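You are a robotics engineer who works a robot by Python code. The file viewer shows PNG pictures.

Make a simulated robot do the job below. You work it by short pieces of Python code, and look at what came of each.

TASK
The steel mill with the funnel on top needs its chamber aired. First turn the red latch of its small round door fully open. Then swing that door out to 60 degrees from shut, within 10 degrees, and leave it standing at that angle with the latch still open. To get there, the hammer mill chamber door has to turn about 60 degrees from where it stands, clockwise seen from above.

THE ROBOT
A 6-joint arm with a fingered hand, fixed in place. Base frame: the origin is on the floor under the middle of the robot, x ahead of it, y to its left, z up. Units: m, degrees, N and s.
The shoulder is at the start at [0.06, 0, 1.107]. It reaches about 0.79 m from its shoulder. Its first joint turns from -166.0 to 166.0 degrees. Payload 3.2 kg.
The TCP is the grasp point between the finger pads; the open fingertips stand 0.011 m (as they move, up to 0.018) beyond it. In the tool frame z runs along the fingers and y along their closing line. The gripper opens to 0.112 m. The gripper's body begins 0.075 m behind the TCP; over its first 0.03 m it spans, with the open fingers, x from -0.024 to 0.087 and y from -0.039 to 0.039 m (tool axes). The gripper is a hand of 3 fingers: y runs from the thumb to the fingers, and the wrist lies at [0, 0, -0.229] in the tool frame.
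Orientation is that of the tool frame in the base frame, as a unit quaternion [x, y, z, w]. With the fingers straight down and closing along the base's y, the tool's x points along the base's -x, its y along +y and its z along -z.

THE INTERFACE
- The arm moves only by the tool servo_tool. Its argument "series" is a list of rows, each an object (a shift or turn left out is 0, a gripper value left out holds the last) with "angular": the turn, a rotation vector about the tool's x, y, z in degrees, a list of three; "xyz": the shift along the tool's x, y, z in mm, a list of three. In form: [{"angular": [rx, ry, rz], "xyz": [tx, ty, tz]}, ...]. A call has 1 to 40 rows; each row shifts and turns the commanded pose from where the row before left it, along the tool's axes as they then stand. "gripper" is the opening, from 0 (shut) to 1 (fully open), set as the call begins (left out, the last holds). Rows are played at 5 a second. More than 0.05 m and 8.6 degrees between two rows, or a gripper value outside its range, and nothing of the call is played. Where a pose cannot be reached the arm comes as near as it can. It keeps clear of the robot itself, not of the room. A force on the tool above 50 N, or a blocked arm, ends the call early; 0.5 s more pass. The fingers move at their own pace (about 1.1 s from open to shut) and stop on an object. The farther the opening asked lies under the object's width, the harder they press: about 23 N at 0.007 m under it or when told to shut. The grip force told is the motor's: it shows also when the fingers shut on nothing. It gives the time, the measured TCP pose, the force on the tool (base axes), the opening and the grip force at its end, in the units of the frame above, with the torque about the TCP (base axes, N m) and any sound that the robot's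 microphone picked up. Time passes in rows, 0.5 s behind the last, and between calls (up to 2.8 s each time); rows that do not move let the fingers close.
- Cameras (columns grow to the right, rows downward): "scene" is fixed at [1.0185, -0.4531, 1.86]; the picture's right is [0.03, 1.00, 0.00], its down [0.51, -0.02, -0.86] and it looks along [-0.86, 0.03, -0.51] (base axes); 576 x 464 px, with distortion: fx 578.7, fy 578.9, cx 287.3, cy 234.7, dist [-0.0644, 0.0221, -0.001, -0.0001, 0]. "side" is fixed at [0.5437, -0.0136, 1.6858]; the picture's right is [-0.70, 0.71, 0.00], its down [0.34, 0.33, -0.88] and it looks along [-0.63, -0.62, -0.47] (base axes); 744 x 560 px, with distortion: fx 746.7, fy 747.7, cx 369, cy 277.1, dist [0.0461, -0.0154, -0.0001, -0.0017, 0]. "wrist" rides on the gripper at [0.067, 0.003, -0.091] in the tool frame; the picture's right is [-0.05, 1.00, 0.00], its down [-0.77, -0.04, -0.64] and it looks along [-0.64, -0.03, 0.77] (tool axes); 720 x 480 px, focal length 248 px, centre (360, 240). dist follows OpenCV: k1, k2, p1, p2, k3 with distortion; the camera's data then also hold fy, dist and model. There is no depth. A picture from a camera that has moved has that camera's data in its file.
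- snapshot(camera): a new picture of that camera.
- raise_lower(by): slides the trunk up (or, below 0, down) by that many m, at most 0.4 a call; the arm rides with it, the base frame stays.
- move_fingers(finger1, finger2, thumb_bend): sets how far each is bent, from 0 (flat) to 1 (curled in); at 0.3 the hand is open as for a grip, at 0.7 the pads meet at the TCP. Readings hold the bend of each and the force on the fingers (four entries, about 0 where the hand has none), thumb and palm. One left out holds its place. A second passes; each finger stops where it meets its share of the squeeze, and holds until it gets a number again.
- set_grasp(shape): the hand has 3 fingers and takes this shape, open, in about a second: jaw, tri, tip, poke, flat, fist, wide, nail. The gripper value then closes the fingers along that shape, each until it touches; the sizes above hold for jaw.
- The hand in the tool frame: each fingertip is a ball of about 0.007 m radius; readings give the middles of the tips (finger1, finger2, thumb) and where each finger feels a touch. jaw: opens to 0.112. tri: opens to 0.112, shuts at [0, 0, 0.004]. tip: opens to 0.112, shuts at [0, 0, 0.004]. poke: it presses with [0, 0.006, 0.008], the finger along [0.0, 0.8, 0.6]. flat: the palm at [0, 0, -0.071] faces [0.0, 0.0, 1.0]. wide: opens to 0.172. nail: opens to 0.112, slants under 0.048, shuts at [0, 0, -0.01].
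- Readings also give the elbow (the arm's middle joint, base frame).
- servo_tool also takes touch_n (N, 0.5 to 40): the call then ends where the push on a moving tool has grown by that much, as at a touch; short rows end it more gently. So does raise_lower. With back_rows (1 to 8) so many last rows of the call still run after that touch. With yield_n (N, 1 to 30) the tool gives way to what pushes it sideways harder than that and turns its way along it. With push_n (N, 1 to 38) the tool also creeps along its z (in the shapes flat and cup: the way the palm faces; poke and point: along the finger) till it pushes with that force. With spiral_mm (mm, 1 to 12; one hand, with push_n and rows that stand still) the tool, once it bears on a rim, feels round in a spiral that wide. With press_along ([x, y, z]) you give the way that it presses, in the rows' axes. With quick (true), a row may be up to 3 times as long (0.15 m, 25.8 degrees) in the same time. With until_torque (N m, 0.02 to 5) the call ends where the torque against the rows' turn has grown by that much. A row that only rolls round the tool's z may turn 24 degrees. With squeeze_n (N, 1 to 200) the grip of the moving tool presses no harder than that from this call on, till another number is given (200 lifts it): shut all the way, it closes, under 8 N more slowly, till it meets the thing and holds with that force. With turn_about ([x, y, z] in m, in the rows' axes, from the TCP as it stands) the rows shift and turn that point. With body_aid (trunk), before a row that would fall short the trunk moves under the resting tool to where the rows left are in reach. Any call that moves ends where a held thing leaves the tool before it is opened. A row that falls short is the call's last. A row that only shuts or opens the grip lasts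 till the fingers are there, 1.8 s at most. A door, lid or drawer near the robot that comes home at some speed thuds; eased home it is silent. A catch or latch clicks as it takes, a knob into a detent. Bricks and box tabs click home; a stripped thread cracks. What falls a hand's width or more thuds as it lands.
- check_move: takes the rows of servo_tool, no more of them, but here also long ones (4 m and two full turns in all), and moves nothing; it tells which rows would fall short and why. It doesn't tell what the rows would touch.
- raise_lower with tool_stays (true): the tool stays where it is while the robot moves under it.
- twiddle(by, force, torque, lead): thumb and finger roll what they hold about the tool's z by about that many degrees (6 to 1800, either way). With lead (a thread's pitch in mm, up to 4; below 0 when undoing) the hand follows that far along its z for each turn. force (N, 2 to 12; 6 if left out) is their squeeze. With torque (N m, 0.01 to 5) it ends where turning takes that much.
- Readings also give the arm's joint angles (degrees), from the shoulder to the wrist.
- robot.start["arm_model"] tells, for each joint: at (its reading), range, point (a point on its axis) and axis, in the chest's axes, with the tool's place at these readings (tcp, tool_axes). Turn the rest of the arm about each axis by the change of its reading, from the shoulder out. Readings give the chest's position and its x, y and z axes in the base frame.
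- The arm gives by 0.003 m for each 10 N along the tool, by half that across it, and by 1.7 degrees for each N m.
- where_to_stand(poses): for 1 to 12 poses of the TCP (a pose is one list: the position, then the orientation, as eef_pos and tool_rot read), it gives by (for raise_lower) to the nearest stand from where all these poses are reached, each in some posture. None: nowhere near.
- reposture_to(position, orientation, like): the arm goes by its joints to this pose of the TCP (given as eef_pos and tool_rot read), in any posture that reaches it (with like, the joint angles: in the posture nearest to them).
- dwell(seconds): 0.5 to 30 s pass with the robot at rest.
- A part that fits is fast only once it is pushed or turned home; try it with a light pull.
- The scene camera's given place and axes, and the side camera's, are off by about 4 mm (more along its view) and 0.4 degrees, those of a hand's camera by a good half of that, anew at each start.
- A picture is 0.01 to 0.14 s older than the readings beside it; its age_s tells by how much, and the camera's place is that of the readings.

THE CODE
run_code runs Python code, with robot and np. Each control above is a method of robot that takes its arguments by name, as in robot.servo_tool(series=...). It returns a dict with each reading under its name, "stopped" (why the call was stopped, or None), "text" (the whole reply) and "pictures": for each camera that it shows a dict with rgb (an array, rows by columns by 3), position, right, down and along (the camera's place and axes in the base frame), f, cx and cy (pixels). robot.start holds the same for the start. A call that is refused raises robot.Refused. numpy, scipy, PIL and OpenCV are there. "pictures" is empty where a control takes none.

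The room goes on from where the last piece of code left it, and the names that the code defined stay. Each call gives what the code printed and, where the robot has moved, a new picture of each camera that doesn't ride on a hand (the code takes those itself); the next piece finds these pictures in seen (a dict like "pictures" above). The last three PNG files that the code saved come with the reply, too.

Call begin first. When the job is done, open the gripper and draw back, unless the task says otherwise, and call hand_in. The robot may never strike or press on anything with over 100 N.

Request:
begin()

```text
The code runs in /workdir/runs/start0.
time_s: 0.0
eef_pos: [0.1371, -0.2441, 1.3255]
tool_rot: [0.0, 1.0, -0.001, 0.001]
ft_force: [-0.2, -0.9, 0.0]
wrist_torque: [0.02, 0.0, -0.02]
opening: 0.1119
gripper_force: 0.1
shape: jaw
bend: [0.3, 0.3, 0.3]
finger forces: [0.1, 0.0, 0.0, 0.0, 0.1, 0.0]
fingertips: [[0.01, 0.0622, 0.0047], [-0.0097, 0.062, 0.0047], [-0.0005, -0.0632, 0.0036]]
joint angles: [72.6, 1.3, 0.0, 60.8, -73.2, 162.9, 124.2]
elbow: [0.0716, -0.0357, 1.4029]
trunk travel left (down, up): [-0.59, 0.0]
chest position: [0.0008, 0.0001, 1.107]
chest axes: [[1.0, 0.0, 0.0001], [0.0, 1.0, 0.0], [-0.0001, 0.0, 1.0]]
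at 0 s; pictures: scene, side
```

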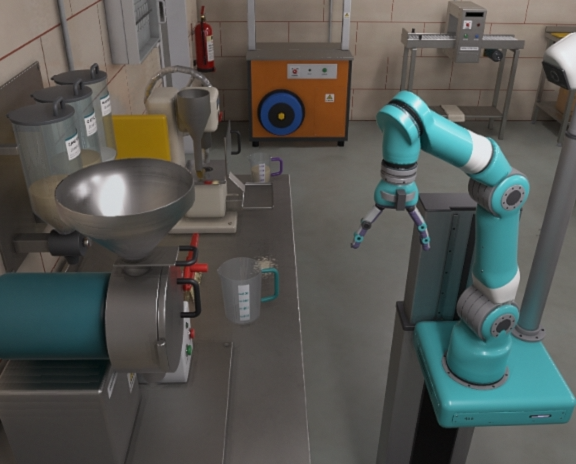

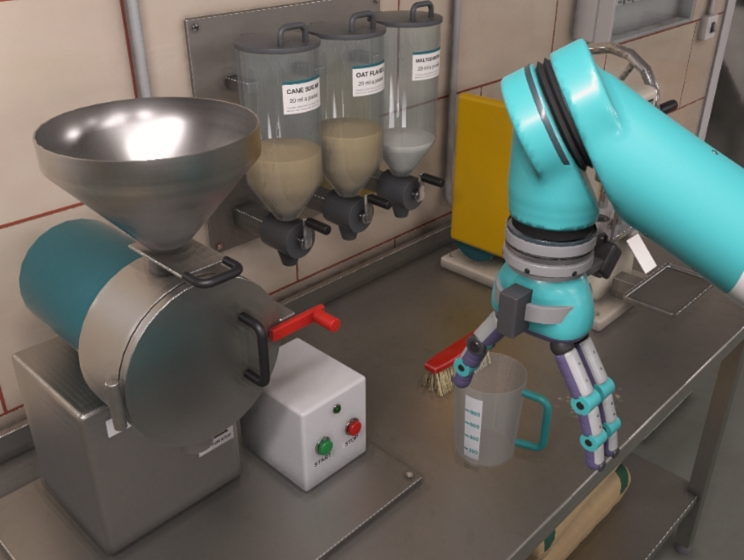

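```python
from PIL import Image
import cv2, json
S=robot.start
print({k:v for k,v in S.items() if k not in('pictures','text')})
for k,p in S['pictures'].items():
    print(k,{a:b for a,b in p.items() if a!='rgb'})
def crop(p,box,s,name):
    im=Image.fromarray(p['rgb']).crop(box); im=im.resize((im.width*s,im.height*s),Image.BICUBIC); im.save(name)
crop(S['pictures']['side'],(60,220,380,480),4,'a.png')
crop(S['pictures']['scene'],(90,210,260,400),5,'b.png')
w=robot.snapshot(camera='wrist')
print(w.keys())
Image.fromarray(w['pictures']['wrist']['rgb']).save('c.png')
print({a:b for a,b in w['pictures']['wrist'].items() if a!='rgb'})
```

```text
{'stopped': None, 'time_s': 0.0, 'eef_pos': [0.1371, -0.2441, 1.3255], 'tool_rot': [0.0, 1.0, -0.001, 0.001], 'ft_force': [-0.2, -0.9, 0.0], 'wrist_torque': [0.02, 0.0, -0.02], 'opening': 0.1119, 'gripper_force': 0.1, 'shape': 'jaw', 'bend': [0.3, 0.3, 0.3], 'finger forces': [0.1, 0.0, 0.0, 0.0, 0.1, 0.0], 'fingertips': [[0.01, 0.0622, 0.0047], [-0.0097, 0.062, 0.0047], [-0.0005, -0.0632, 0.0036]], 'joint angles': [72.6, 1.3, 0.0, 60.8, -73.2, 162.9, 124.2], 'elbow': [0.0716, -0.0357, 1.4029], 'trunk travel left (down, up)': [-0.59, 0.0], 'chest position': [0.0008, 0.0001, 1.107], 'chest axes': [[1.0, 0.0, 0.0001], [0.0, 1.0, 0.0], [-0.0001, 0.0, 1.0]], 'arm_model': {'at': [72.59, 1.26, 0.0, 60.83, -73.2, 162.91, 124.2], 'range': [[-164.0, 164.0], [-84.0, 118.0], [0.0, 0.0], [2.0, 147.0], [-164.0, 164.0], [-164.0, 164.0], [-172.0, 172.0]], 'point': [[0.0601, 0.0, -0.1522], [0.0601, 0.0, 0.0001], [0.0607, -0.0019, 0.0888], [0.0722, -0.0386, 0.295], [0.0895, -0.0939, 0.3641], [0.1365, -0.2437, 0.4472], [0.1366, -0.2438, 0.3772]], 'axis': [[-0.0001, 0.0, -1.0], [0.9542, 0.2992, -0.0001], [0.0, 0.0, 0.0], [0.9542, 0.2992, -0.0001], [0.2644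, -0.8432, 0.468], [0.4872, -0.7171, -0.4985], [0.0017, -0.0012, -1.0]], 'slides': [False, False, False, False, False, False, False], 'tcp': [0.1369, -0.244, 0.2185], 'tool_axes': [[-1.0, 0.0006, -0.0017], [0.0006, 1.0, -0.0012], [0.0017, -0.0012, -1.0]]}}
scene {'position': array([ 1.0185, -0.4531,  1.86  ]), 'right': array([0.032 , 0.9995, 0.    ]), 'down': array([ 0.5103, -0.0163, -0.8599]), 'along': array([-0.8594,  0.0275, -0.5105]), 'f': 578.7, 'cx': 287.3, 'cy': 234.7, 'fy': 578.9, 'dist': array([-0.0644,  0.0221, -0.001 , -0.0001,  0.    ]), 'model': 'radial', 'age_s': 0.11}
wrist {'position': array([ 0.0684, -0.2409,  1.4165]), 'right': array([ 0.0467,  0.9989, -0.0019]), 'down': array([ 0.7695, -0.0348,  0.6377]), 'along': array([ 0.637 , -0.0313, -0.7703]), 'f': 247.7, 'cx': 360.0, 'cy': 240.0, 'age_s': 0.021}
side {'position': array([ 0.5437, -0.0136,  1.6858]), 'right': array([-0.7012,  0.713 ,  0.    ]), 'down': array([ 0.3368,  0.3313, -0.8814]), 'along': array([-0.6284, -0.618 , -0.4724]), 'f': 746.7, 'cx': 369.0, 'cy': 277.1, 'fy': 747.7, 'dist': array([ 0.0461, -0.0154, -0.0001, -0.0017,  0.    ]), 'model': 'radial', 'age_s': 0.059}
dict_keys(['stopped', 'text', 'taken', 'pictures'])
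{'position': array([ 0.0684, -0.2409,  1.4165]), 'right': array([ 0.0467,  0.9989, -0.0019]), 'down': array([ 0.7695, -0.0348,  0.6377]), 'along': array([ 0.637 , -0.0313, -0.7703]), 'f': 247.7, 'cx': 360.0, 'cy': 240.0, 'age_s': 0.021}
at 0 s; pictures: a.png, b.png, c.png
```

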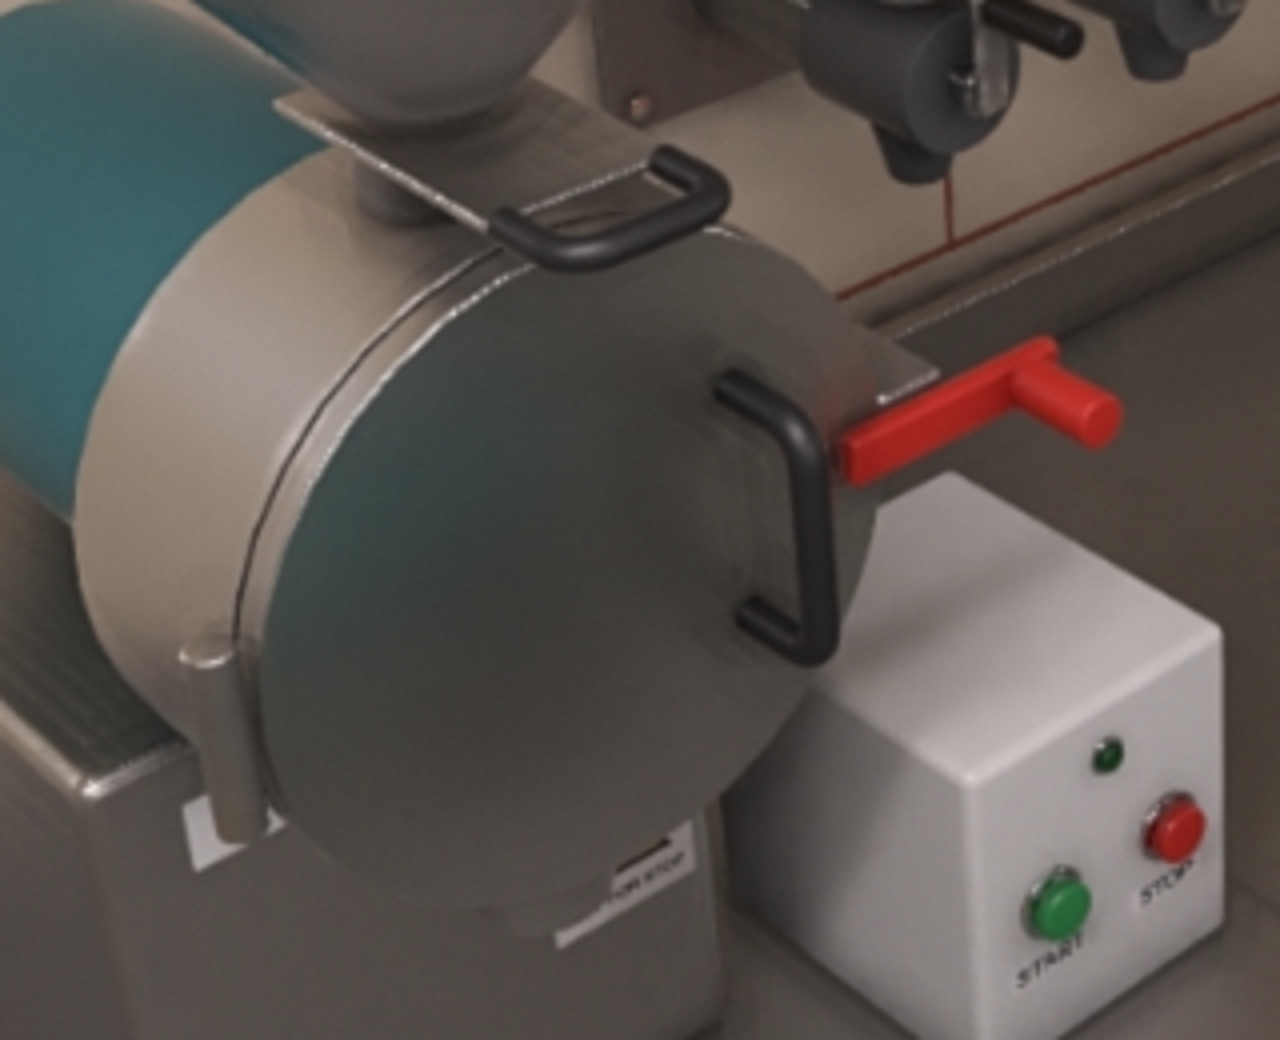

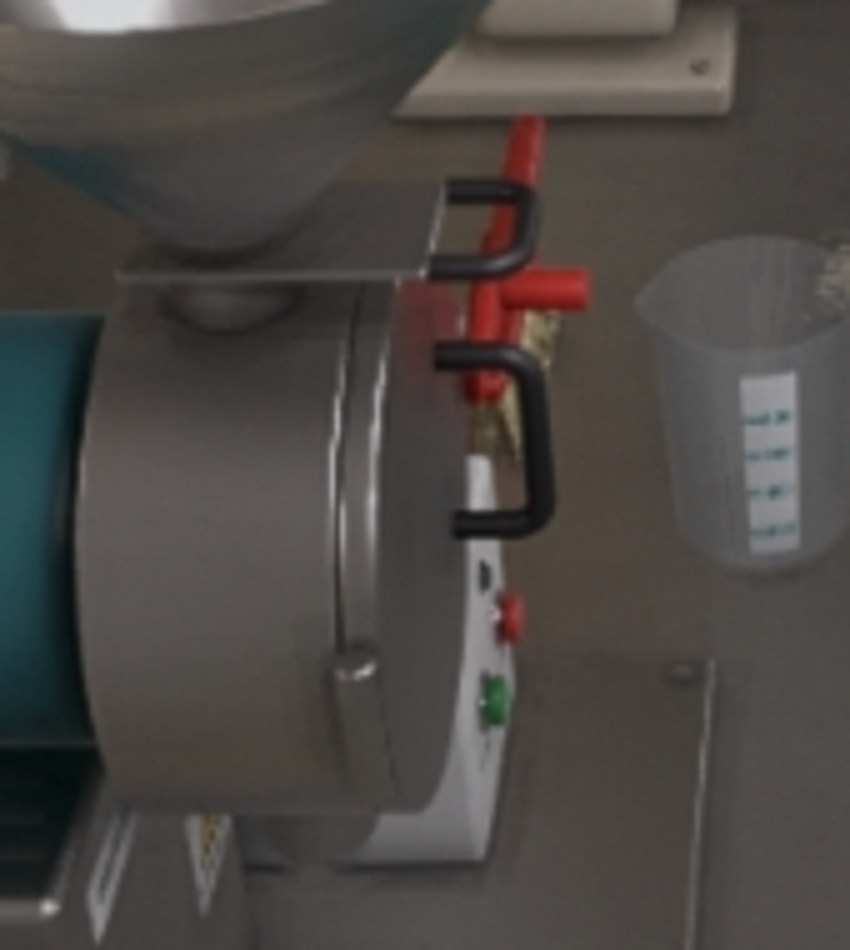

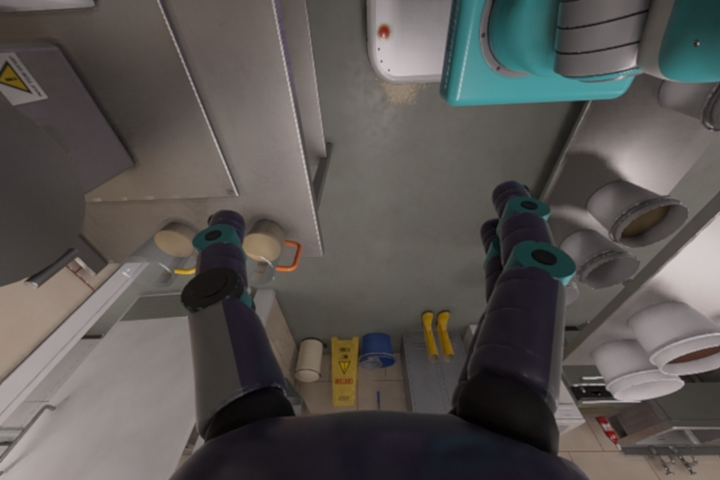

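```python
from scipy.spatial.transform import Rotation as Rot
def ray(p,u,v):
    K=np.array([[p['f'],0,p['cx']],[0,p.get('fy',p['f']),p['cy']],[0,0,1]])
    d=p.get('dist',np.zeros(5))
    x,y=cv2.undistortPoints(np.array([[[u,v]]],float),K,np.array(d,float))[0,0]
    r=x*np.array(p['right'])+y*np.array(p['down'])+np.array(p['along'])
    return np.array(p['position']),r/np.linalg.norm(r)
def proj(p,X):
    X=np.atleast_2d(np.array(X,float))
    K=np.array([[p['f'],0,p['cx']],[0,p.get('fy',p['f']),p['cy']],[0,0,1]])
    d=np.array(p.get('dist',np.zeros(5)),float)
    Rm=np.array([p['right'],p['down'],p['along']])
    C=(X-np.array(p['position']))@Rm.T
    return cv2.projectPoints(C,np.zeros(3),np.zeros(3),K,d)[0][:,0]
def tri(obs):
    A=np.zeros((3,3));b=np.zeros(3);rs=[]
    for p,u,v in obs:
        o,r=ray(p,u,v);M=np.eye(3)-np.outer(r,r);A+=M;b+=M@o;rs.append((o,M))
    X=np.linalg.solve(A,b)
    return X,[round(float(np.linalg.norm(M@(X-o))),4) for o,M in rs]
sd=S['pictures']['side'];sc=S['pictures']['scene']
def A(x,y):return (sd,60+(x+.5)/4-.5,220+(y+.5)/4-.5)
def B(x,y):return (sc,90+(x+.5)/5-.5,210+(y+.5)/5-.5)
for n,a,b in [('knob tip',(1102,420),(587,288)),('knob root',(1025,378),(505,288)),('latch inner end',(852,462),(485,385)),
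 ('handle top root',(728,382),(438,355)),('handle bot root',(748,612),(455,525)),('handle top corner',(803,425),(530,362)),('handle bot corner',(820,648),(540,520)),
 ('hinge top',(205,652),(355,662)),('green',(1063,910),(500,700)),('red',(1180,832),(515,617)),('slide hL',(497,222),(430,268)),('slide hR',(660,160),(447,190))]:
    X,e=tri([A(*a),B(*b)]);print(n,X.round(4),e)
```

```text
knob tip [ 0.0203 -0.5881  1.1981] [0.0052, 0.0052]
knob root [ 0.0218 -0.6216  1.1997] [0.0052, 0.0052]
latch inner end [ 0.0904 -0.6219  1.2   ] [0.0051, 0.0051]
handle top root [ 0.1245 -0.632   1.2384] [0.0049, 0.0049]
handle bot root [ 0.1237 -0.6337  1.157 ] [0.0049, 0.0049]
handle top corner [ 0.1248 -0.598   1.2369] [0.0067, 0.0067]
handle bot corner [ 0.1226 -0.6009  1.159 ] [0.0058, 0.0058]
hinge top [ 0.2837 -0.64    1.2251] [0.0034, 0.0034]
green [-0.0117 -0.6505  0.9466] [0.0058, 0.0058]
red [-0.0705 -0.6497  0.9477] [0.0064, 0.0064]
slide hL [ 0.1996 -0.616   1.3258] [0.004, 0.004]
slide hR [ 0.1492 -0.6166  1.3252] [0.0038, 0.0038]
at 0 s; pictures: none, as the robot has not moved
```

```python
AM=S['arm_model']
def fk(q,full=False):
    T=np.eye(4);pts=[]
    for i in range(7):
        ax=np.array(AM['axis'][i]);p=np.array(AM['point'][i])
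        pts.append(T[:3,:3]@p+T[:3,3])
        if np.linalg.norm(ax)<.5: continue
        Rm=Rot.from_rotvec(ax/np.linalg.norm(ax)*np.radians(q[i]-AM['at'][i])).as_matrix()
        M=np.eye(4);M[:3,:3]=Rm;M[:3,3]=p-Rm@p;T=T@M
    P=T[:3,:3]@np.array(AM['tcp'])+T[:3,3];Rr=T[:3,:3]@np.array(AM['tool_axes']).T
    return (P,Rr,pts) if full else (P,Rr)
from scipy.optimize import least_squares
def ik(P,Rm,q0,chest=1.107):
    idx=[0,1,3,4,5,6]
    def f(x):
        q=np.zeros(7);q[idx]=x;p,r=fk(q)
        return np.r_[(p+[0,0,chest]-P)*100,Rot.from_matrix(r@Rm.T).as_rotvec()*20]
    s=least_squares(f,np.array(q0)[idx]);q=np.zeros(7);q[idx]=s.x
    return q,s.cost
last=S
def pose(r=None):
    r=r or last
    return np.array(r['eef_pos']),Rot.from_quat(r['tool_rot']).as_matrix()
def rows_path(P0,R0,wps,step=0.02,ang=5):
    rows=[];P,Rm=P0,R0
    for P1,R1 in wps:
        rv=Rot.from_matrix(Rm.T@R1).as_rotvec()
        n=max(1,int(np.ceil(max(np.linalg.norm(P1-P)/step,np.degrees(np.linalg.norm(rv))/ang))))
        Ps,Rs=P.copy(),Rm.copy()
        for i in range(1,n+1):
            Pn=Ps+(P1-Ps)*i/n;Rn=Rs@Rot.from_rotvec(rv*i/n).as_matrix()
            rows.append({'xyz':[float(v) for v in Rm.T@(Pn-P)*1000],'angular':[float(v) for v in np.degrees(rv/n)]})
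            P,Rm=Pn,Rn
    return rows
def show(r):
    print({k:r.get(k) for k in ['stopped','time_s','eef_pos','tool_rot','ft_force','wrist_torque','opening','gripper_force','joint angles','finger forces']})
    ex=[k for k in r if k not in S and k not in('pictures',)]
    if ex: print({k:r[k] for k in ex})
def go(P,Rm,step=0.02,ang=5,**kw):
    global last
    P0,R0=pose();rows=rows_path(P0,R0,[(np.array(P,float),Rm)],step,ang)
    for i in range(0,len(rows),40):
        last=robot.servo_tool(series=rows[i:i+40],**kw)
        if last['stopped']: break
    show(last);return last
def axes(z,x):
    z=np.array(z,float);z/=np.linalg.norm(z);x=np.array(x,float);x=x-z*(x@z);x/=np.linalg.norm(x)
    return np.array([x,np.cross(z,x),z]).T
R1=axes([0,-1,0],[0,0,1]);R2=axes([0,-1,0],[-1,0,0])
P0,R0=pose()
for Rm in (R1,R2):
    rows=rows_path(P0,R0,[(np.array([0.08,-0.48,1.27]),Rm)])
    print(len(rows),robot.check_move(series=rows)['text'])
    q=np.array(S['joint angles'])
    rv=Rot.from_matrix(R0.T@Rm).as_rotvec()
    for t in np.linspace(0,1,11):
        q,c=ik(P0+(np.array([0.08,-0.48,1.27])-P0)*t,R0@Rot.from_rotvec(rv*t).as_matrix(),q);print(q.round(0),round(c,4))
```

```text
25 would fall short: row 18, 19, 20, 21, 22, 23, 24, 25 (row 18: joint 6 at its end (1 is at the shoulder); short by 0.011 m and 5.0 degrees; another posture of the arm reaches the last pose; with body_aid the robot looks for a place from which the rows are in reach)
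fingertips at the last pose, as now bent (base frame): [[0.018, -0.485, 1.28], [0.018, -0.485, 1.26], [0.143, -0.484, 1.27]]
[ 73.   1.   0.  61. -73. 163. 124.] 0.0
[ 68.   0.   0.  64. -66. 143. 135.] 0.0
[ 64.  -2.   0.  70. -63. 127. 142.] 0.0
[ 61.  -4.   0.  78. -62. 112. 147.] 0.0
[ 59.  -7.   0.  87. -63.  96. 153.] 0.0
[ 59. -10.   0.  97. -65.  81. 158.] 0.0
[ 61. -12.   0. 106. -71.  65. 166.] 0.0
[ 65. -12.   0. 115. -81.  49. 177.] 0.0
[  70.  -11.    0.  122. -105.   36.  199.] 0.0
[  77.   -8.    0.  128. -146.   33.  232.] 0.0
[  85.   -2.    0.  130. -184.   44.  253.] 0.0
18 would fall short: row 8, 9, 10, 11, 12, 13, 14, 16 (row 8: joint 6 at its end (1 is at the shoulder); short by 0.01 m and 4.0 degrees; another posture of the arm reaches the last pose; with body_aid the robot looks for a place from which the rows are in reach)
fingertips at the last pose, as now bent (base frame): [[0.069, -0.485, 1.208], [0.089, -0.485, 1.208], [0.079, -0.484, 1.333]]
[ 73.   1.   0.  61. -73. 163. 124.] 0.0
[ 73.  -3.   0.  68. -53. 135. 146.] 0.0
[ 74.  -7.   0.  75. -43. 115. 157.] 0.0
[ 74. -11.   0.  84. -37.  97. 166.] 0.0
[ 75. -14.   0.  92. -32.  79. 173.] 0.0
[ 76. -16.   0. 101. -28.  61. 181.] 0.0
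[ 78. -18.   0. 109. -27.  42. 190.] 0.0
[ 80. -17.   0. 117. -33.  23. 205.] 0.0
[ 82. -14.   0. 123. -94.   9. 272.] 0.0
[  84.   -9.    0.  127. -167.   23.  338.] 0.0
[  85.   -2.    0.  130. -184.   44.  343.] 0.0
at 0 s; pictures: scene, side
```

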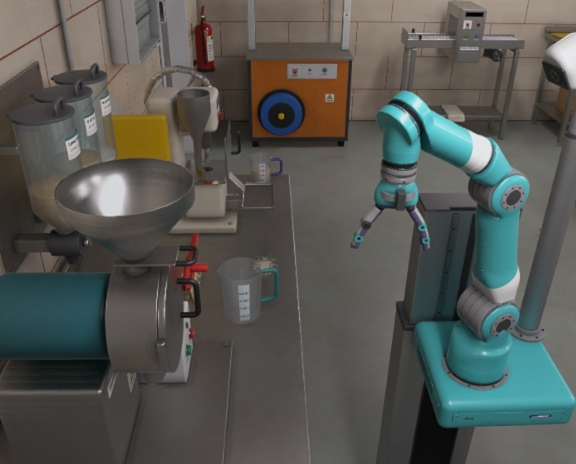

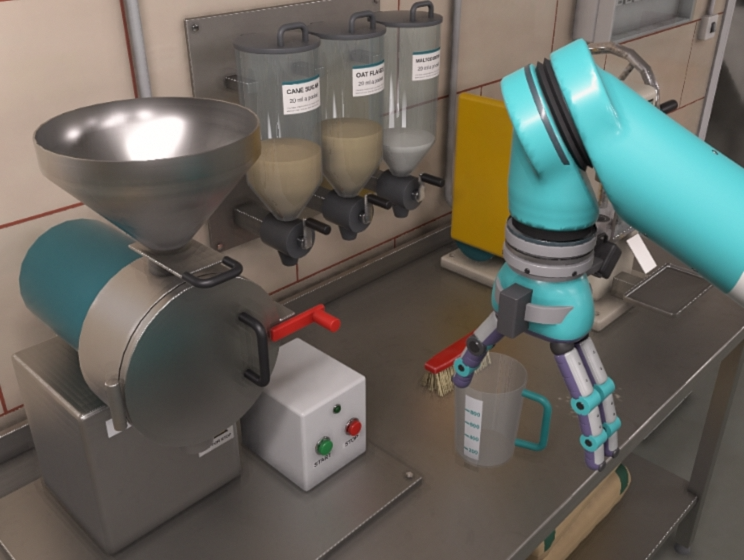

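```python
rng=np.random.default_rng(0)
LIM=np.array(AM['range'])
def wrap(q): return (q+180)%360-180
def allik(P,Rm,chest=1.107,n=25):
    out=[]
    for i in range(n):
        q0=np.array([rng.uniform(50,120),0,0,100,rng.uniform(-180,180),rng.uniform(-160,160),rng.uniform(-180,180)])
        q,c=ik(np.array(P),Rm,q0,chest);q=wrap(q)
        if c<1e-4 and q[3]>0 and q[0]>0 and not any(np.abs(wrap(q-o)).max()<2 for o in out): out.append(q)
    return sorted(out,key=lambda q:q[5])
def Rz(a): return Rot.from_euler('z',a,degrees=True).as_matrix()
def Ry(a): return Rot.from_euler('y',a,degrees=True).as_matrix()
def Rx(a): return Rot.from_euler('x',a,degrees=True).as_matrix()
for n,P,Rm in [('view',[0.08,-0.48,1.27],R1),('view2',[0.08,-0.48,1.2],R1),('knob',[0.02,-0.603,1.2],R1),('knob up',[0.06,-0.603,1.24],R1),('knob dn',[0.06,-0.603,1.16],R1),('handle',[0.124,-0.6,1.2],R1),('h30',[0.166,-0.524,1.2],Rz(-30)@R1),('h60',[0.24,-0.48,1.2],Rz(-60)@R1),('h60b',[0.24,-0.48,1.2],Rz(-30)@R1)]:
    print(n,[list(q.round(0)) for q in allik(P,Rm,n=12)])
```

```text
view [[np.float64(85.0), np.float64(-2.0), np.float64(0.0), np.float64(130.0), np.float64(19.0), np.float64(-44.0), np.float64(96.0)], [np.float64(85.0), np.float64(-2.0), np.float64(0.0), np.float64(130.0), np.float64(176.0), np.float64(44.0), np.float64(-107.0)]]
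view2 [[np.float64(85.0), np.float64(8.0), np.float64(0.0), np.float64(137.0), np.float64(23.0), np.float64(-65.0), np.float64(104.0)], [np.float64(85.0), np.float64(8.0), np.float64(0.0), np.float64(137.0), np.float64(168.0), np.float64(65.0), np.float64(-111.0)]]
knob [[np.float64(96.0), np.float64(27.0), np.float64(0.0), np.float64(107.0), np.float64(5.0), np.float64(-51.0), np.float64(110.0)], [np.float64(96.0), np.float64(27.0), np.float64(0.0), np.float64(107.0), np.float64(158.0), np.float64(51.0), np.float64(-97.0)]]
knob up [[np.float64(90.0), np.float64(22.0), np.float64(0.0), np.float64(104.0), np.float64(11.0), np.float64(-42.0), np.float64(101.0)], [np.float64(90.0), np.float64(22.0), np.float64(0.0), np.float64(104.0), np.float64(169.0), np.float64(42.0), np.float64(-101.0)]]
knob dn [[np.float64(90.0), np.float64(31.0), np.float64(0.0), np.float64(109.0), np.float64(16.0), np.float64(-60.0), np.float64(106.0)], [np.float64(90.0), np.float64(31.0), np.float64(0.0), np.float64(109.0), np.float64(164.0), np.float64(60.0), np.float64(-106.0)]]
handle [[np.float64(80.0), np.float64(27.0), np.float64(0.0), np.float64(107.0), np.float64(28.0), np.float64(-52.0), np.float64(94.0)], [np.float64(80.0), np.float64(27.0), np.float64(0.0), np.float64(107.0), np.float64(-180.0), np.float64(52.0), np.float64(-114.0)]]
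h30 [[np.float64(56.0), np.float64(30.0), np.float64(0.0), np.float64(102.0), np.float64(96.0), np.float64(-84.0), np.float64(69.0)], [np.float64(56.0), np.float64(30.0), np.float64(0.0), np.float64(102.0), np.float64(-132.0), np.float64(84.0), np.float64(-160.0)]]
h60 [[np.float64(44.0), np.float64(57.0), np.float64(0.0), np.float64(50.0), np.float64(144.0), np.float64(-133.0), np.float64(66.0)], [np.float64(44.0), np.float64(57.0), np.float64(0.0), np.float64(50.0), np.float64(-135.0), np.float64(133.0), np.float64(148.0)]]
h60b [[np.float64(44.0), np.float64(32.0), np.float64(0.0), np.float64(98.0), np.float64(110.0), np.float64(-95.0), np.float64(69.0)], [np.float64(44.0), np.float64(32.0), np.float64(0.0), np.float64(98.0), np.float64(-128.0), np.float64(95.0), np.float64(-168.0)]]
at 0 s; pictures: none, as the robot has not moved
```

```python
np.set_printoptions(suppress=True,linewidth=160)
# funnel rim
for a,b in [((147,140),(125,192))]:
    print(tri([(sd,*a),(sc,*b)]))
o,r=ray(sc,195,190);print(o+r*(1.48-o[2])/r[2])
q0=np.array(S['joint angles'])
for Pt,Rt in [([0.08,-0.46,1.30],R1),([0.25,-0.40,1.33],Rz(30)@R1)]:
    q1,c=ik(np.array(Pt),Rt,[85,-2,0,130,19,-44,96]);print(q1.round(0),c)
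    for t in np.linspace(0,1,11):
        P,Rm,pts=fk(q0+(q1-q0)*t,True);print((P+[0,0,1.107]).round(3),Rm[:,2].round(2))
```

```text
(array([ 0.17826519, -0.68766548,  1.44767705]), [0.0018, 0.0018])
[ 0.24484522 -0.5651661   1.48      ]
[ 85.  -8.   0. 129.  19. -36.  91.] 6.806151295273714e-28
[ 0.137 -0.244  1.325] [ 0. -0. -1.]
[ 0.108 -0.268  1.305] [-0.11 -0.06 -0.99]
[ 0.091 -0.301  1.286] [-0.17 -0.16 -0.97]
[ 0.088 -0.337  1.269] [-0.16 -0.3  -0.94]
[ 0.095 -0.373  1.254] [-0.11 -0.44 -0.89]
[ 0.107 -0.405  1.246] [-0.03 -0.58 -0.81]
[ 0.119 -0.433  1.245] [ 0.05 -0.71 -0.7 ]
[ 0.125 -0.454  1.252] [ 0.11 -0.83 -0.55]
[ 0.121 -0.466  1.265] [ 0.12 -0.92 -0.38]
[ 0.105 -0.469  1.282] [ 0.08 -0.98 -0.19]
[ 0.08 -0.46  1.3 ] [-0. -1. -0.]
[ 69. -14.   0. 127. -15. -29. 118.] 2.1182456053751025e-28
[ 0.137 -0.244  1.325] [ 0. -0. -1.]
[ 0.104 -0.267  1.31 ] [-0.16 -0.08 -0.98]
[ 0.083 -0.298  1.299] [-0.25 -0.21 -0.94]
[ 0.078 -0.334  1.291] [-0.29 -0.36 -0.89]
[ 0.087 -0.369  1.285] [-0.25 -0.52 -0.82]
[ 0.108 -0.398  1.282] [-0.16 -0.66 -0.73]
[ 0.137 -0.42   1.282] [-0.03 -0.78 -0.63]
[ 0.17  -0.431  1.288] [ 0.11 -0.86 -0.5 ]
[ 0.202 -0.431  1.298] [ 0.26 -0.9  -0.35]
[ 0.229 -0.421  1.313] [ 0.4  -0.9  -0.18]
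[ 0.25 -0.4   1.33] [ 0.5  -0.87 -0.  ]
at 0 s; pictures: none, as the robot has not moved
```

```python
last=robot.reposture_to(position=[0.08,-0.45,1.30],orientation=[float(v) for v in Rot.from_matrix(R1).as_quat()],like=[85,-8,0,129,19,-36,91])
show(last)
def snap(name=None,cam='wrist'):
    p=robot.snapshot(camera=cam)['pictures'][cam]
    if name: Image.fromarray(p['rgb']).save(name)
    return p
W1=snap('w.png')
```

```text
{'stopped': None, 'time_s': 3.9, 'eef_pos': [0.0792, -0.4497, 1.2998], 'tool_rot': [0.501, -0.501, 0.5, 0.498], 'ft_force': [0.4, -0.8, 0.1], 'wrist_torque': [0.02, 0.01, 0.0], 'opening': 0.1119, 'gripper_force': 0.1, 'joint angles': [85.1, -10.5, 0.0, 130.9, 18.5, -35.4, 91.0], 'finger forces': [0.0, 0.0, 0.0, 0.0, 0.0, 0.0]}
at 4 s; pictures: scene, side, w.png
```

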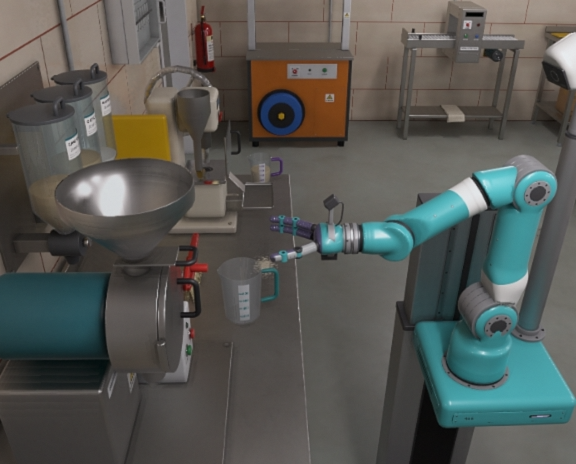

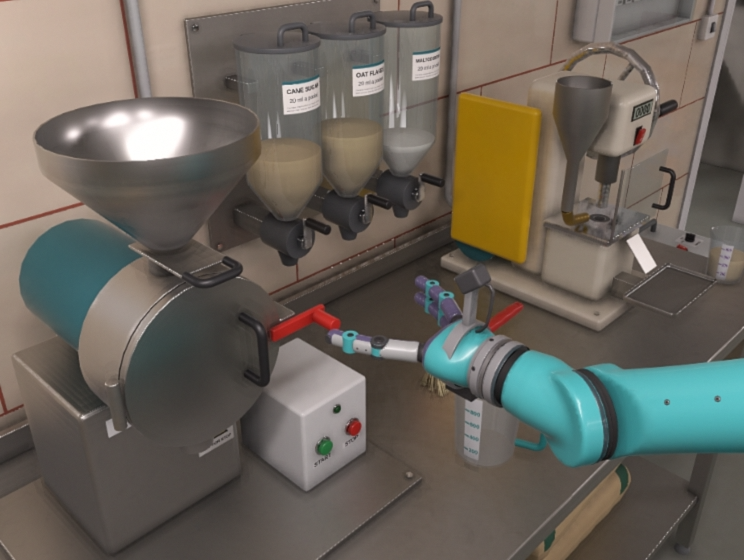

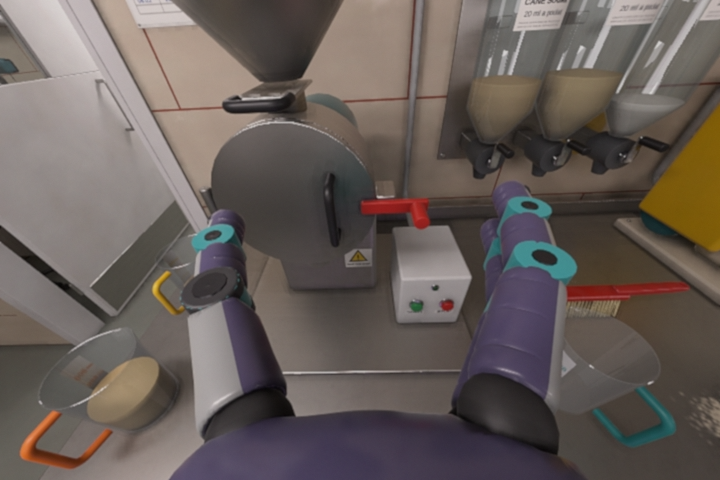

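```python
go([0.06,-0.535,1.23],R1)
W2=snap('w2.png')
crop(W2,(260,110,500,290),5,'w2c.png')
go([0.0,-0.535,1.17],R1)
W3=snap()
crop(W3,(140,20,440,220),4,'w3c.png')
```

```text
{'stopped': None, 'time_s': 5.6, 'eef_pos': [0.0601, -0.5356, 1.2305], 'tool_rot': [0.499, -0.499, 0.503, 0.5], 'ft_force': [0.1, -0.1, -0.9], 'wrist_torque': [-0.01, 0.0, 0.04], 'opening': 0.1119, 'gripper_force': 0.0, 'joint angles': [90.1, 12.6, 0.0, 122.0, 13.4, -52.2, 104.1], 'finger forces': [0.0, 0.0, 0.1, 0.0, 0.1, 0.0]}
{"joints allow a turn about the tool's z of": [70.0, -270.0]}
{'stopped': None, 'time_s': 7.1, 'eef_pos': [0.0012, -0.5334, 1.1696], 'tool_rot': [0.502, -0.5, 0.496, 0.502], 'ft_force': [-0.3, 0.1, 0.5], 'wrist_torque': [-0.03, 0.0, -0.02], 'opening': 0.1119, 'gripper_force': 0.1, 'joint angles': [100.8, 21.3, 0.0, 125.2, 5.6, -66.8, 114.8], 'finger forces': [0.0, 0.0, 0.0, 0.0, 0.0, 0.1]}
{"joints allow a turn about the tool's z of": [50.0, -280.0]}
at 7 s; pictures: scene, side, w2.png, w2c.png, w3c.png
```

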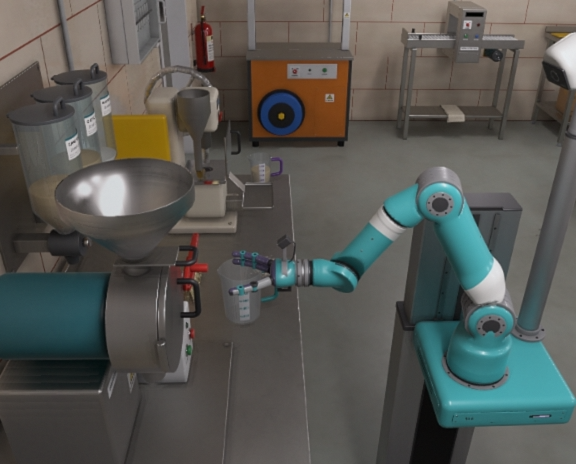

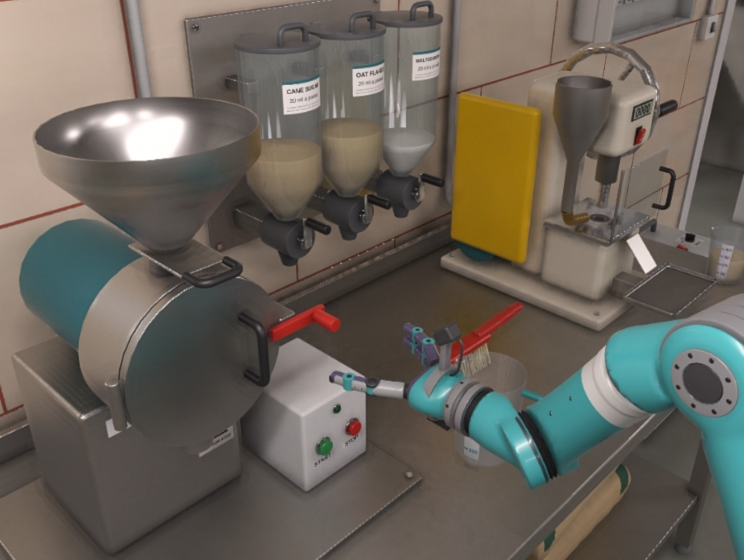

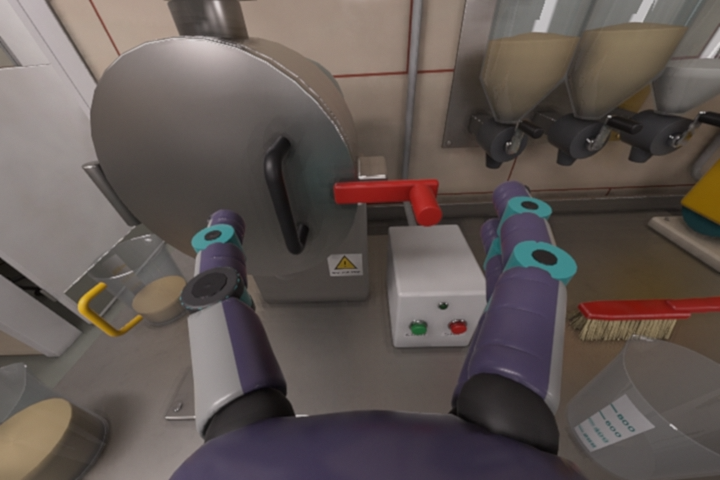

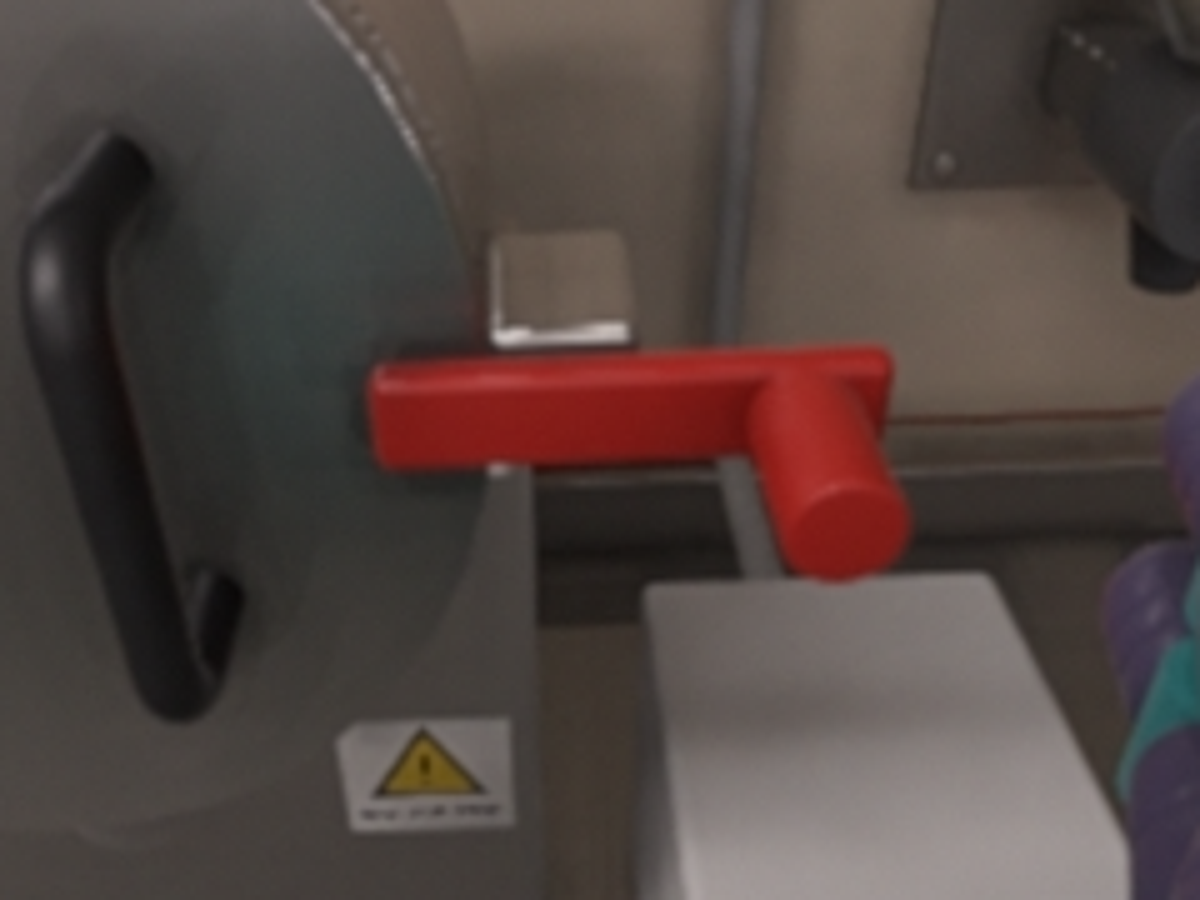

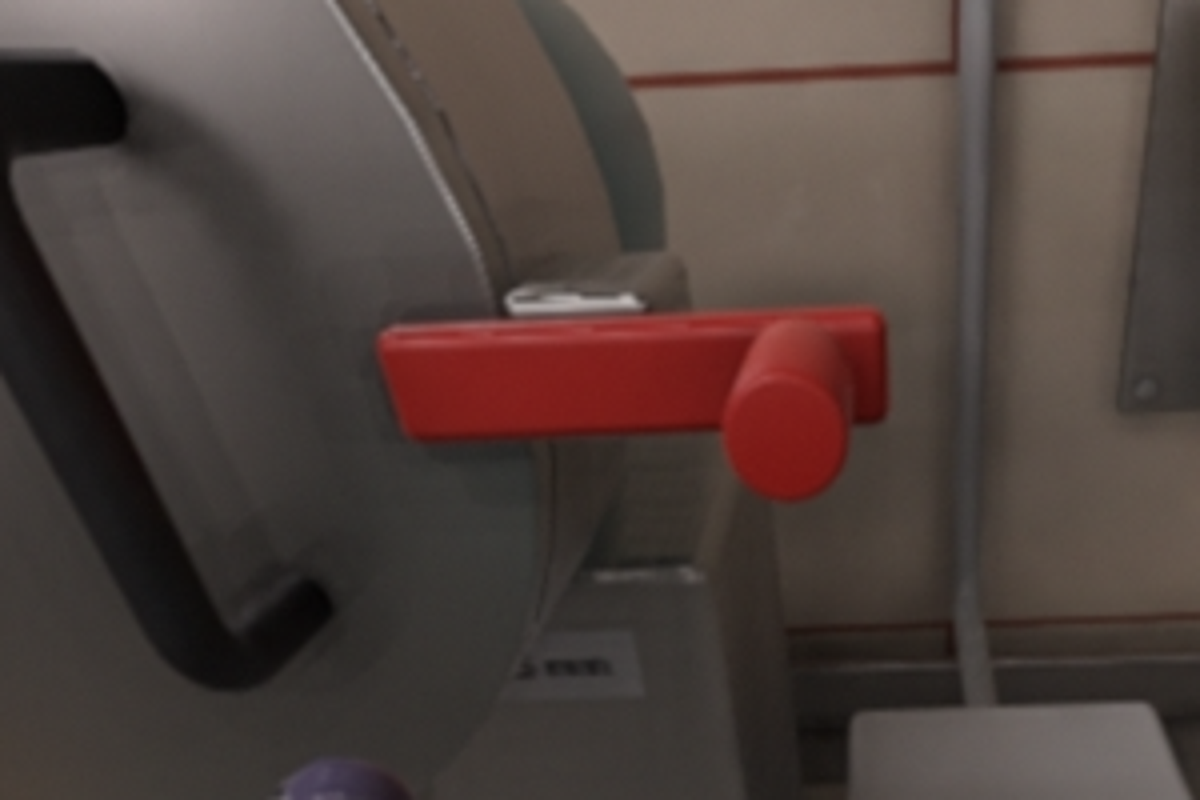

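```python
def C2(x,y):return (W2,260+(x+.5)/5-.5,110+(y+.5)/5-.5)
def C3(x,y):return (W3,140+(x+.5)/4-.5,20+(y+.5)/4-.5)
for n,a,b in [('knob tip',(848,533),(786,437)),('bar TL',(372,378),(378,338)),('bar BL',(382,470),(412,440)),('bar TR',(893,362),(886,318)),('block TL',(494,345),(507,305)),('block TR',(634,338),(645,303)),('block back R',(620,230),(682,254)),
  ('handle top root',(125,165),(100,98)),('handle bot root',(220,590),(310,598))]:
    X,e=tri([C2(*a),C3(*b)]);print(n,X.round(4),e)
print(tri([C2(848,533),C3(786,437),(W1,422,222)]))
crop(W2,(315,240,375,290),12,'l.png')
crop(W1,(150,80,470,340),4,'w1c.png')
```

```text
knob tip [ 0.0123 -0.5904  1.197 ] [0.0002, 0.0002]
bar TL [ 0.0817 -0.6275  1.2051] [0.0005, 0.0005]
bar BL [ 0.0815 -0.6266  1.189 ] [0.0, 0.0]
bar TR [-0.002  -0.6276  1.2043] [0.0001, 0.0001]
block TL [ 0.0615 -0.6333  1.2077] [0.0002, 0.0002]
block TR [ 0.0386 -0.6352  1.2068] [0.0001, 0.0001]
block back R [ 0.0382 -0.6773  1.2087] [0.0003, 0.0003]
handle top root [ 0.1162 -0.6366  1.2374] [0.0005, 0.0005]
handle bot root [ 0.1176 -0.6379  1.1568] [0.0004, 0.0004]
(array([ 0.01213373, -0.59251148,  1.19668658]), [0.0009, 0.0007, 0.0012])
at 7 s; pictures: l.png, w1c.png
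```

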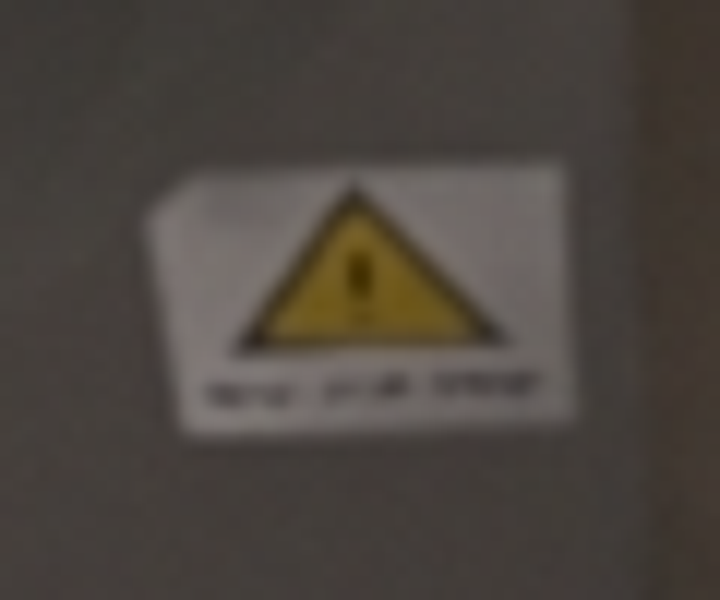

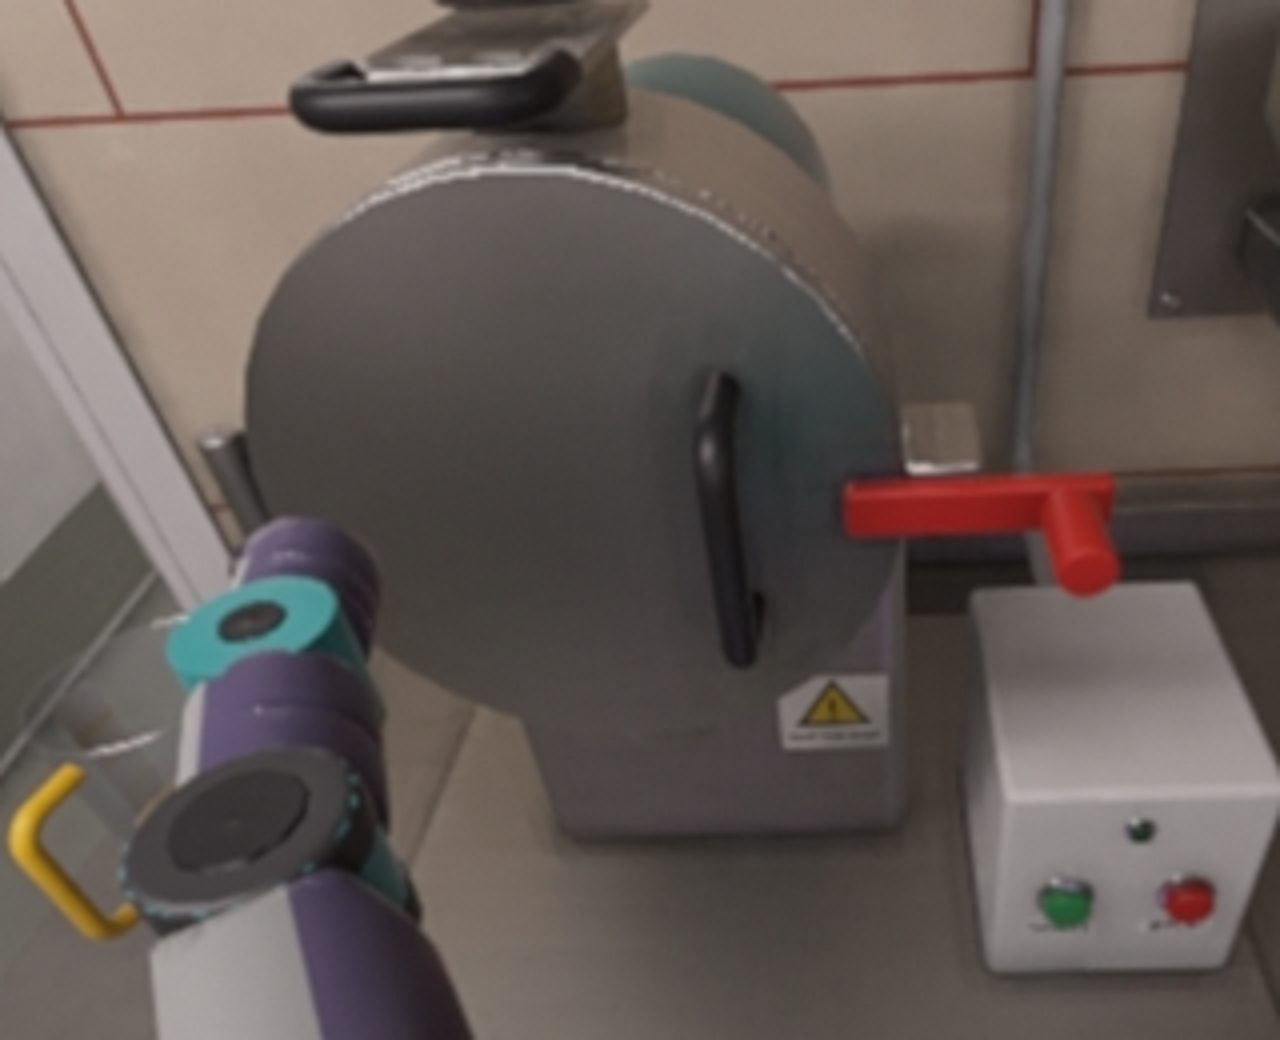

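```python
go([0.0135,-0.555,1.197],R1,gripper=0.4)
r=go([0.0135,-0.570,1.197],R1,step=0.005)
print(r['fingertips']);print(r['text'])
W4=snap('w4.png')
crop(W4,(240,130,480,310),5,'w4c.png')
print(proj(W4,[[0.0122,-0.591,1.197]]))
```

```text
{'stopped': None, 'time_s': 7.9, 'eef_pos': [0.0112, -0.5568, 1.1962], 'tool_rot': [0.497, -0.5, 0.501, 0.502], 'ft_force': [-0.2, -0.3, -0.6], 'wrist_torque': [-0.01, 0.01, -0.04], 'opening': 0.079, 'gripper_force': 0.1, 'joint angles': [98.2, 20.7, 0.0, 118.6, 5.3, -58.5, 112.5], 'finger forces': [0.0, 0.1, 0.0, 0.0, 0.0, 0.0]}
{"joints allow a turn about the tool's z of": [60.0, -280.0]}
{'stopped': None, 'time_s': 9.1, 'eef_pos': [0.0158, -0.5686, 1.1982], 'tool_rot': [0.501, -0.501, 0.501, 0.497], 'ft_force': [0.3, 0.3, 0.3], 'wrist_torque': [0.01, 0.0, 0.0], 'opening': 0.0437, 'gripper_force': 0.1, 'joint angles': [97.7, 21.9, 0.0, 115.5, 4.0, -55.7, 112.2], 'finger forces': [0.0, 0.0, 0.1, 0.1, 0.0, 0.1]}
{"joints allow a turn about the tool's z of": [60.0, -280.0]}
[[0.0105, 0.0277, 0.0033], [-0.0106, 0.0277, 0.0044], [0.0003, -0.0293, 0.0032]]
time_s: 9.1
eef_pos: [0.0158, -0.5686, 1.1982]
tool_rot: [0.501, -0.501, 0.501, 0.497]
ft_force: [0.3, 0.3, 0.3]
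wrist_torque: [0.01, 0.0, 0.0]
opening: 0.0437
gripper_force: 0.1
shape: jaw
bend: [0.55, 0.55, 0.54]
finger forces: [0.0, 0.0, 0.1, 0.1, 0.0, 0.1]
fingertips: [[0.0105, 0.0277, 0.0033], [-0.0106, 0.0277, 0.0044], [0.0003, -0.0293, 0.0032]]
joint angles: [97.7, 21.9, 0.0, 115.5, 4.0, -55.7, 112.2]
elbow: [0.0407, -0.1427, 1.3691]
joints allow a turn about the tool's z of: [60.0, -280.0]
trunk travel left (down, up): [-0.59, 0.0]
chest position: [0.0008, 0.0001, 1.107]
chest axes: [[1.0, 0.0, 0.0001], [0.0, 1.0, -0.0001], [-0.0001, 0.0001, 1.0]]
[[364.06371802 201.31014004]]
at 9 s; pictures: scene, side, w4.png, w4c.png
```

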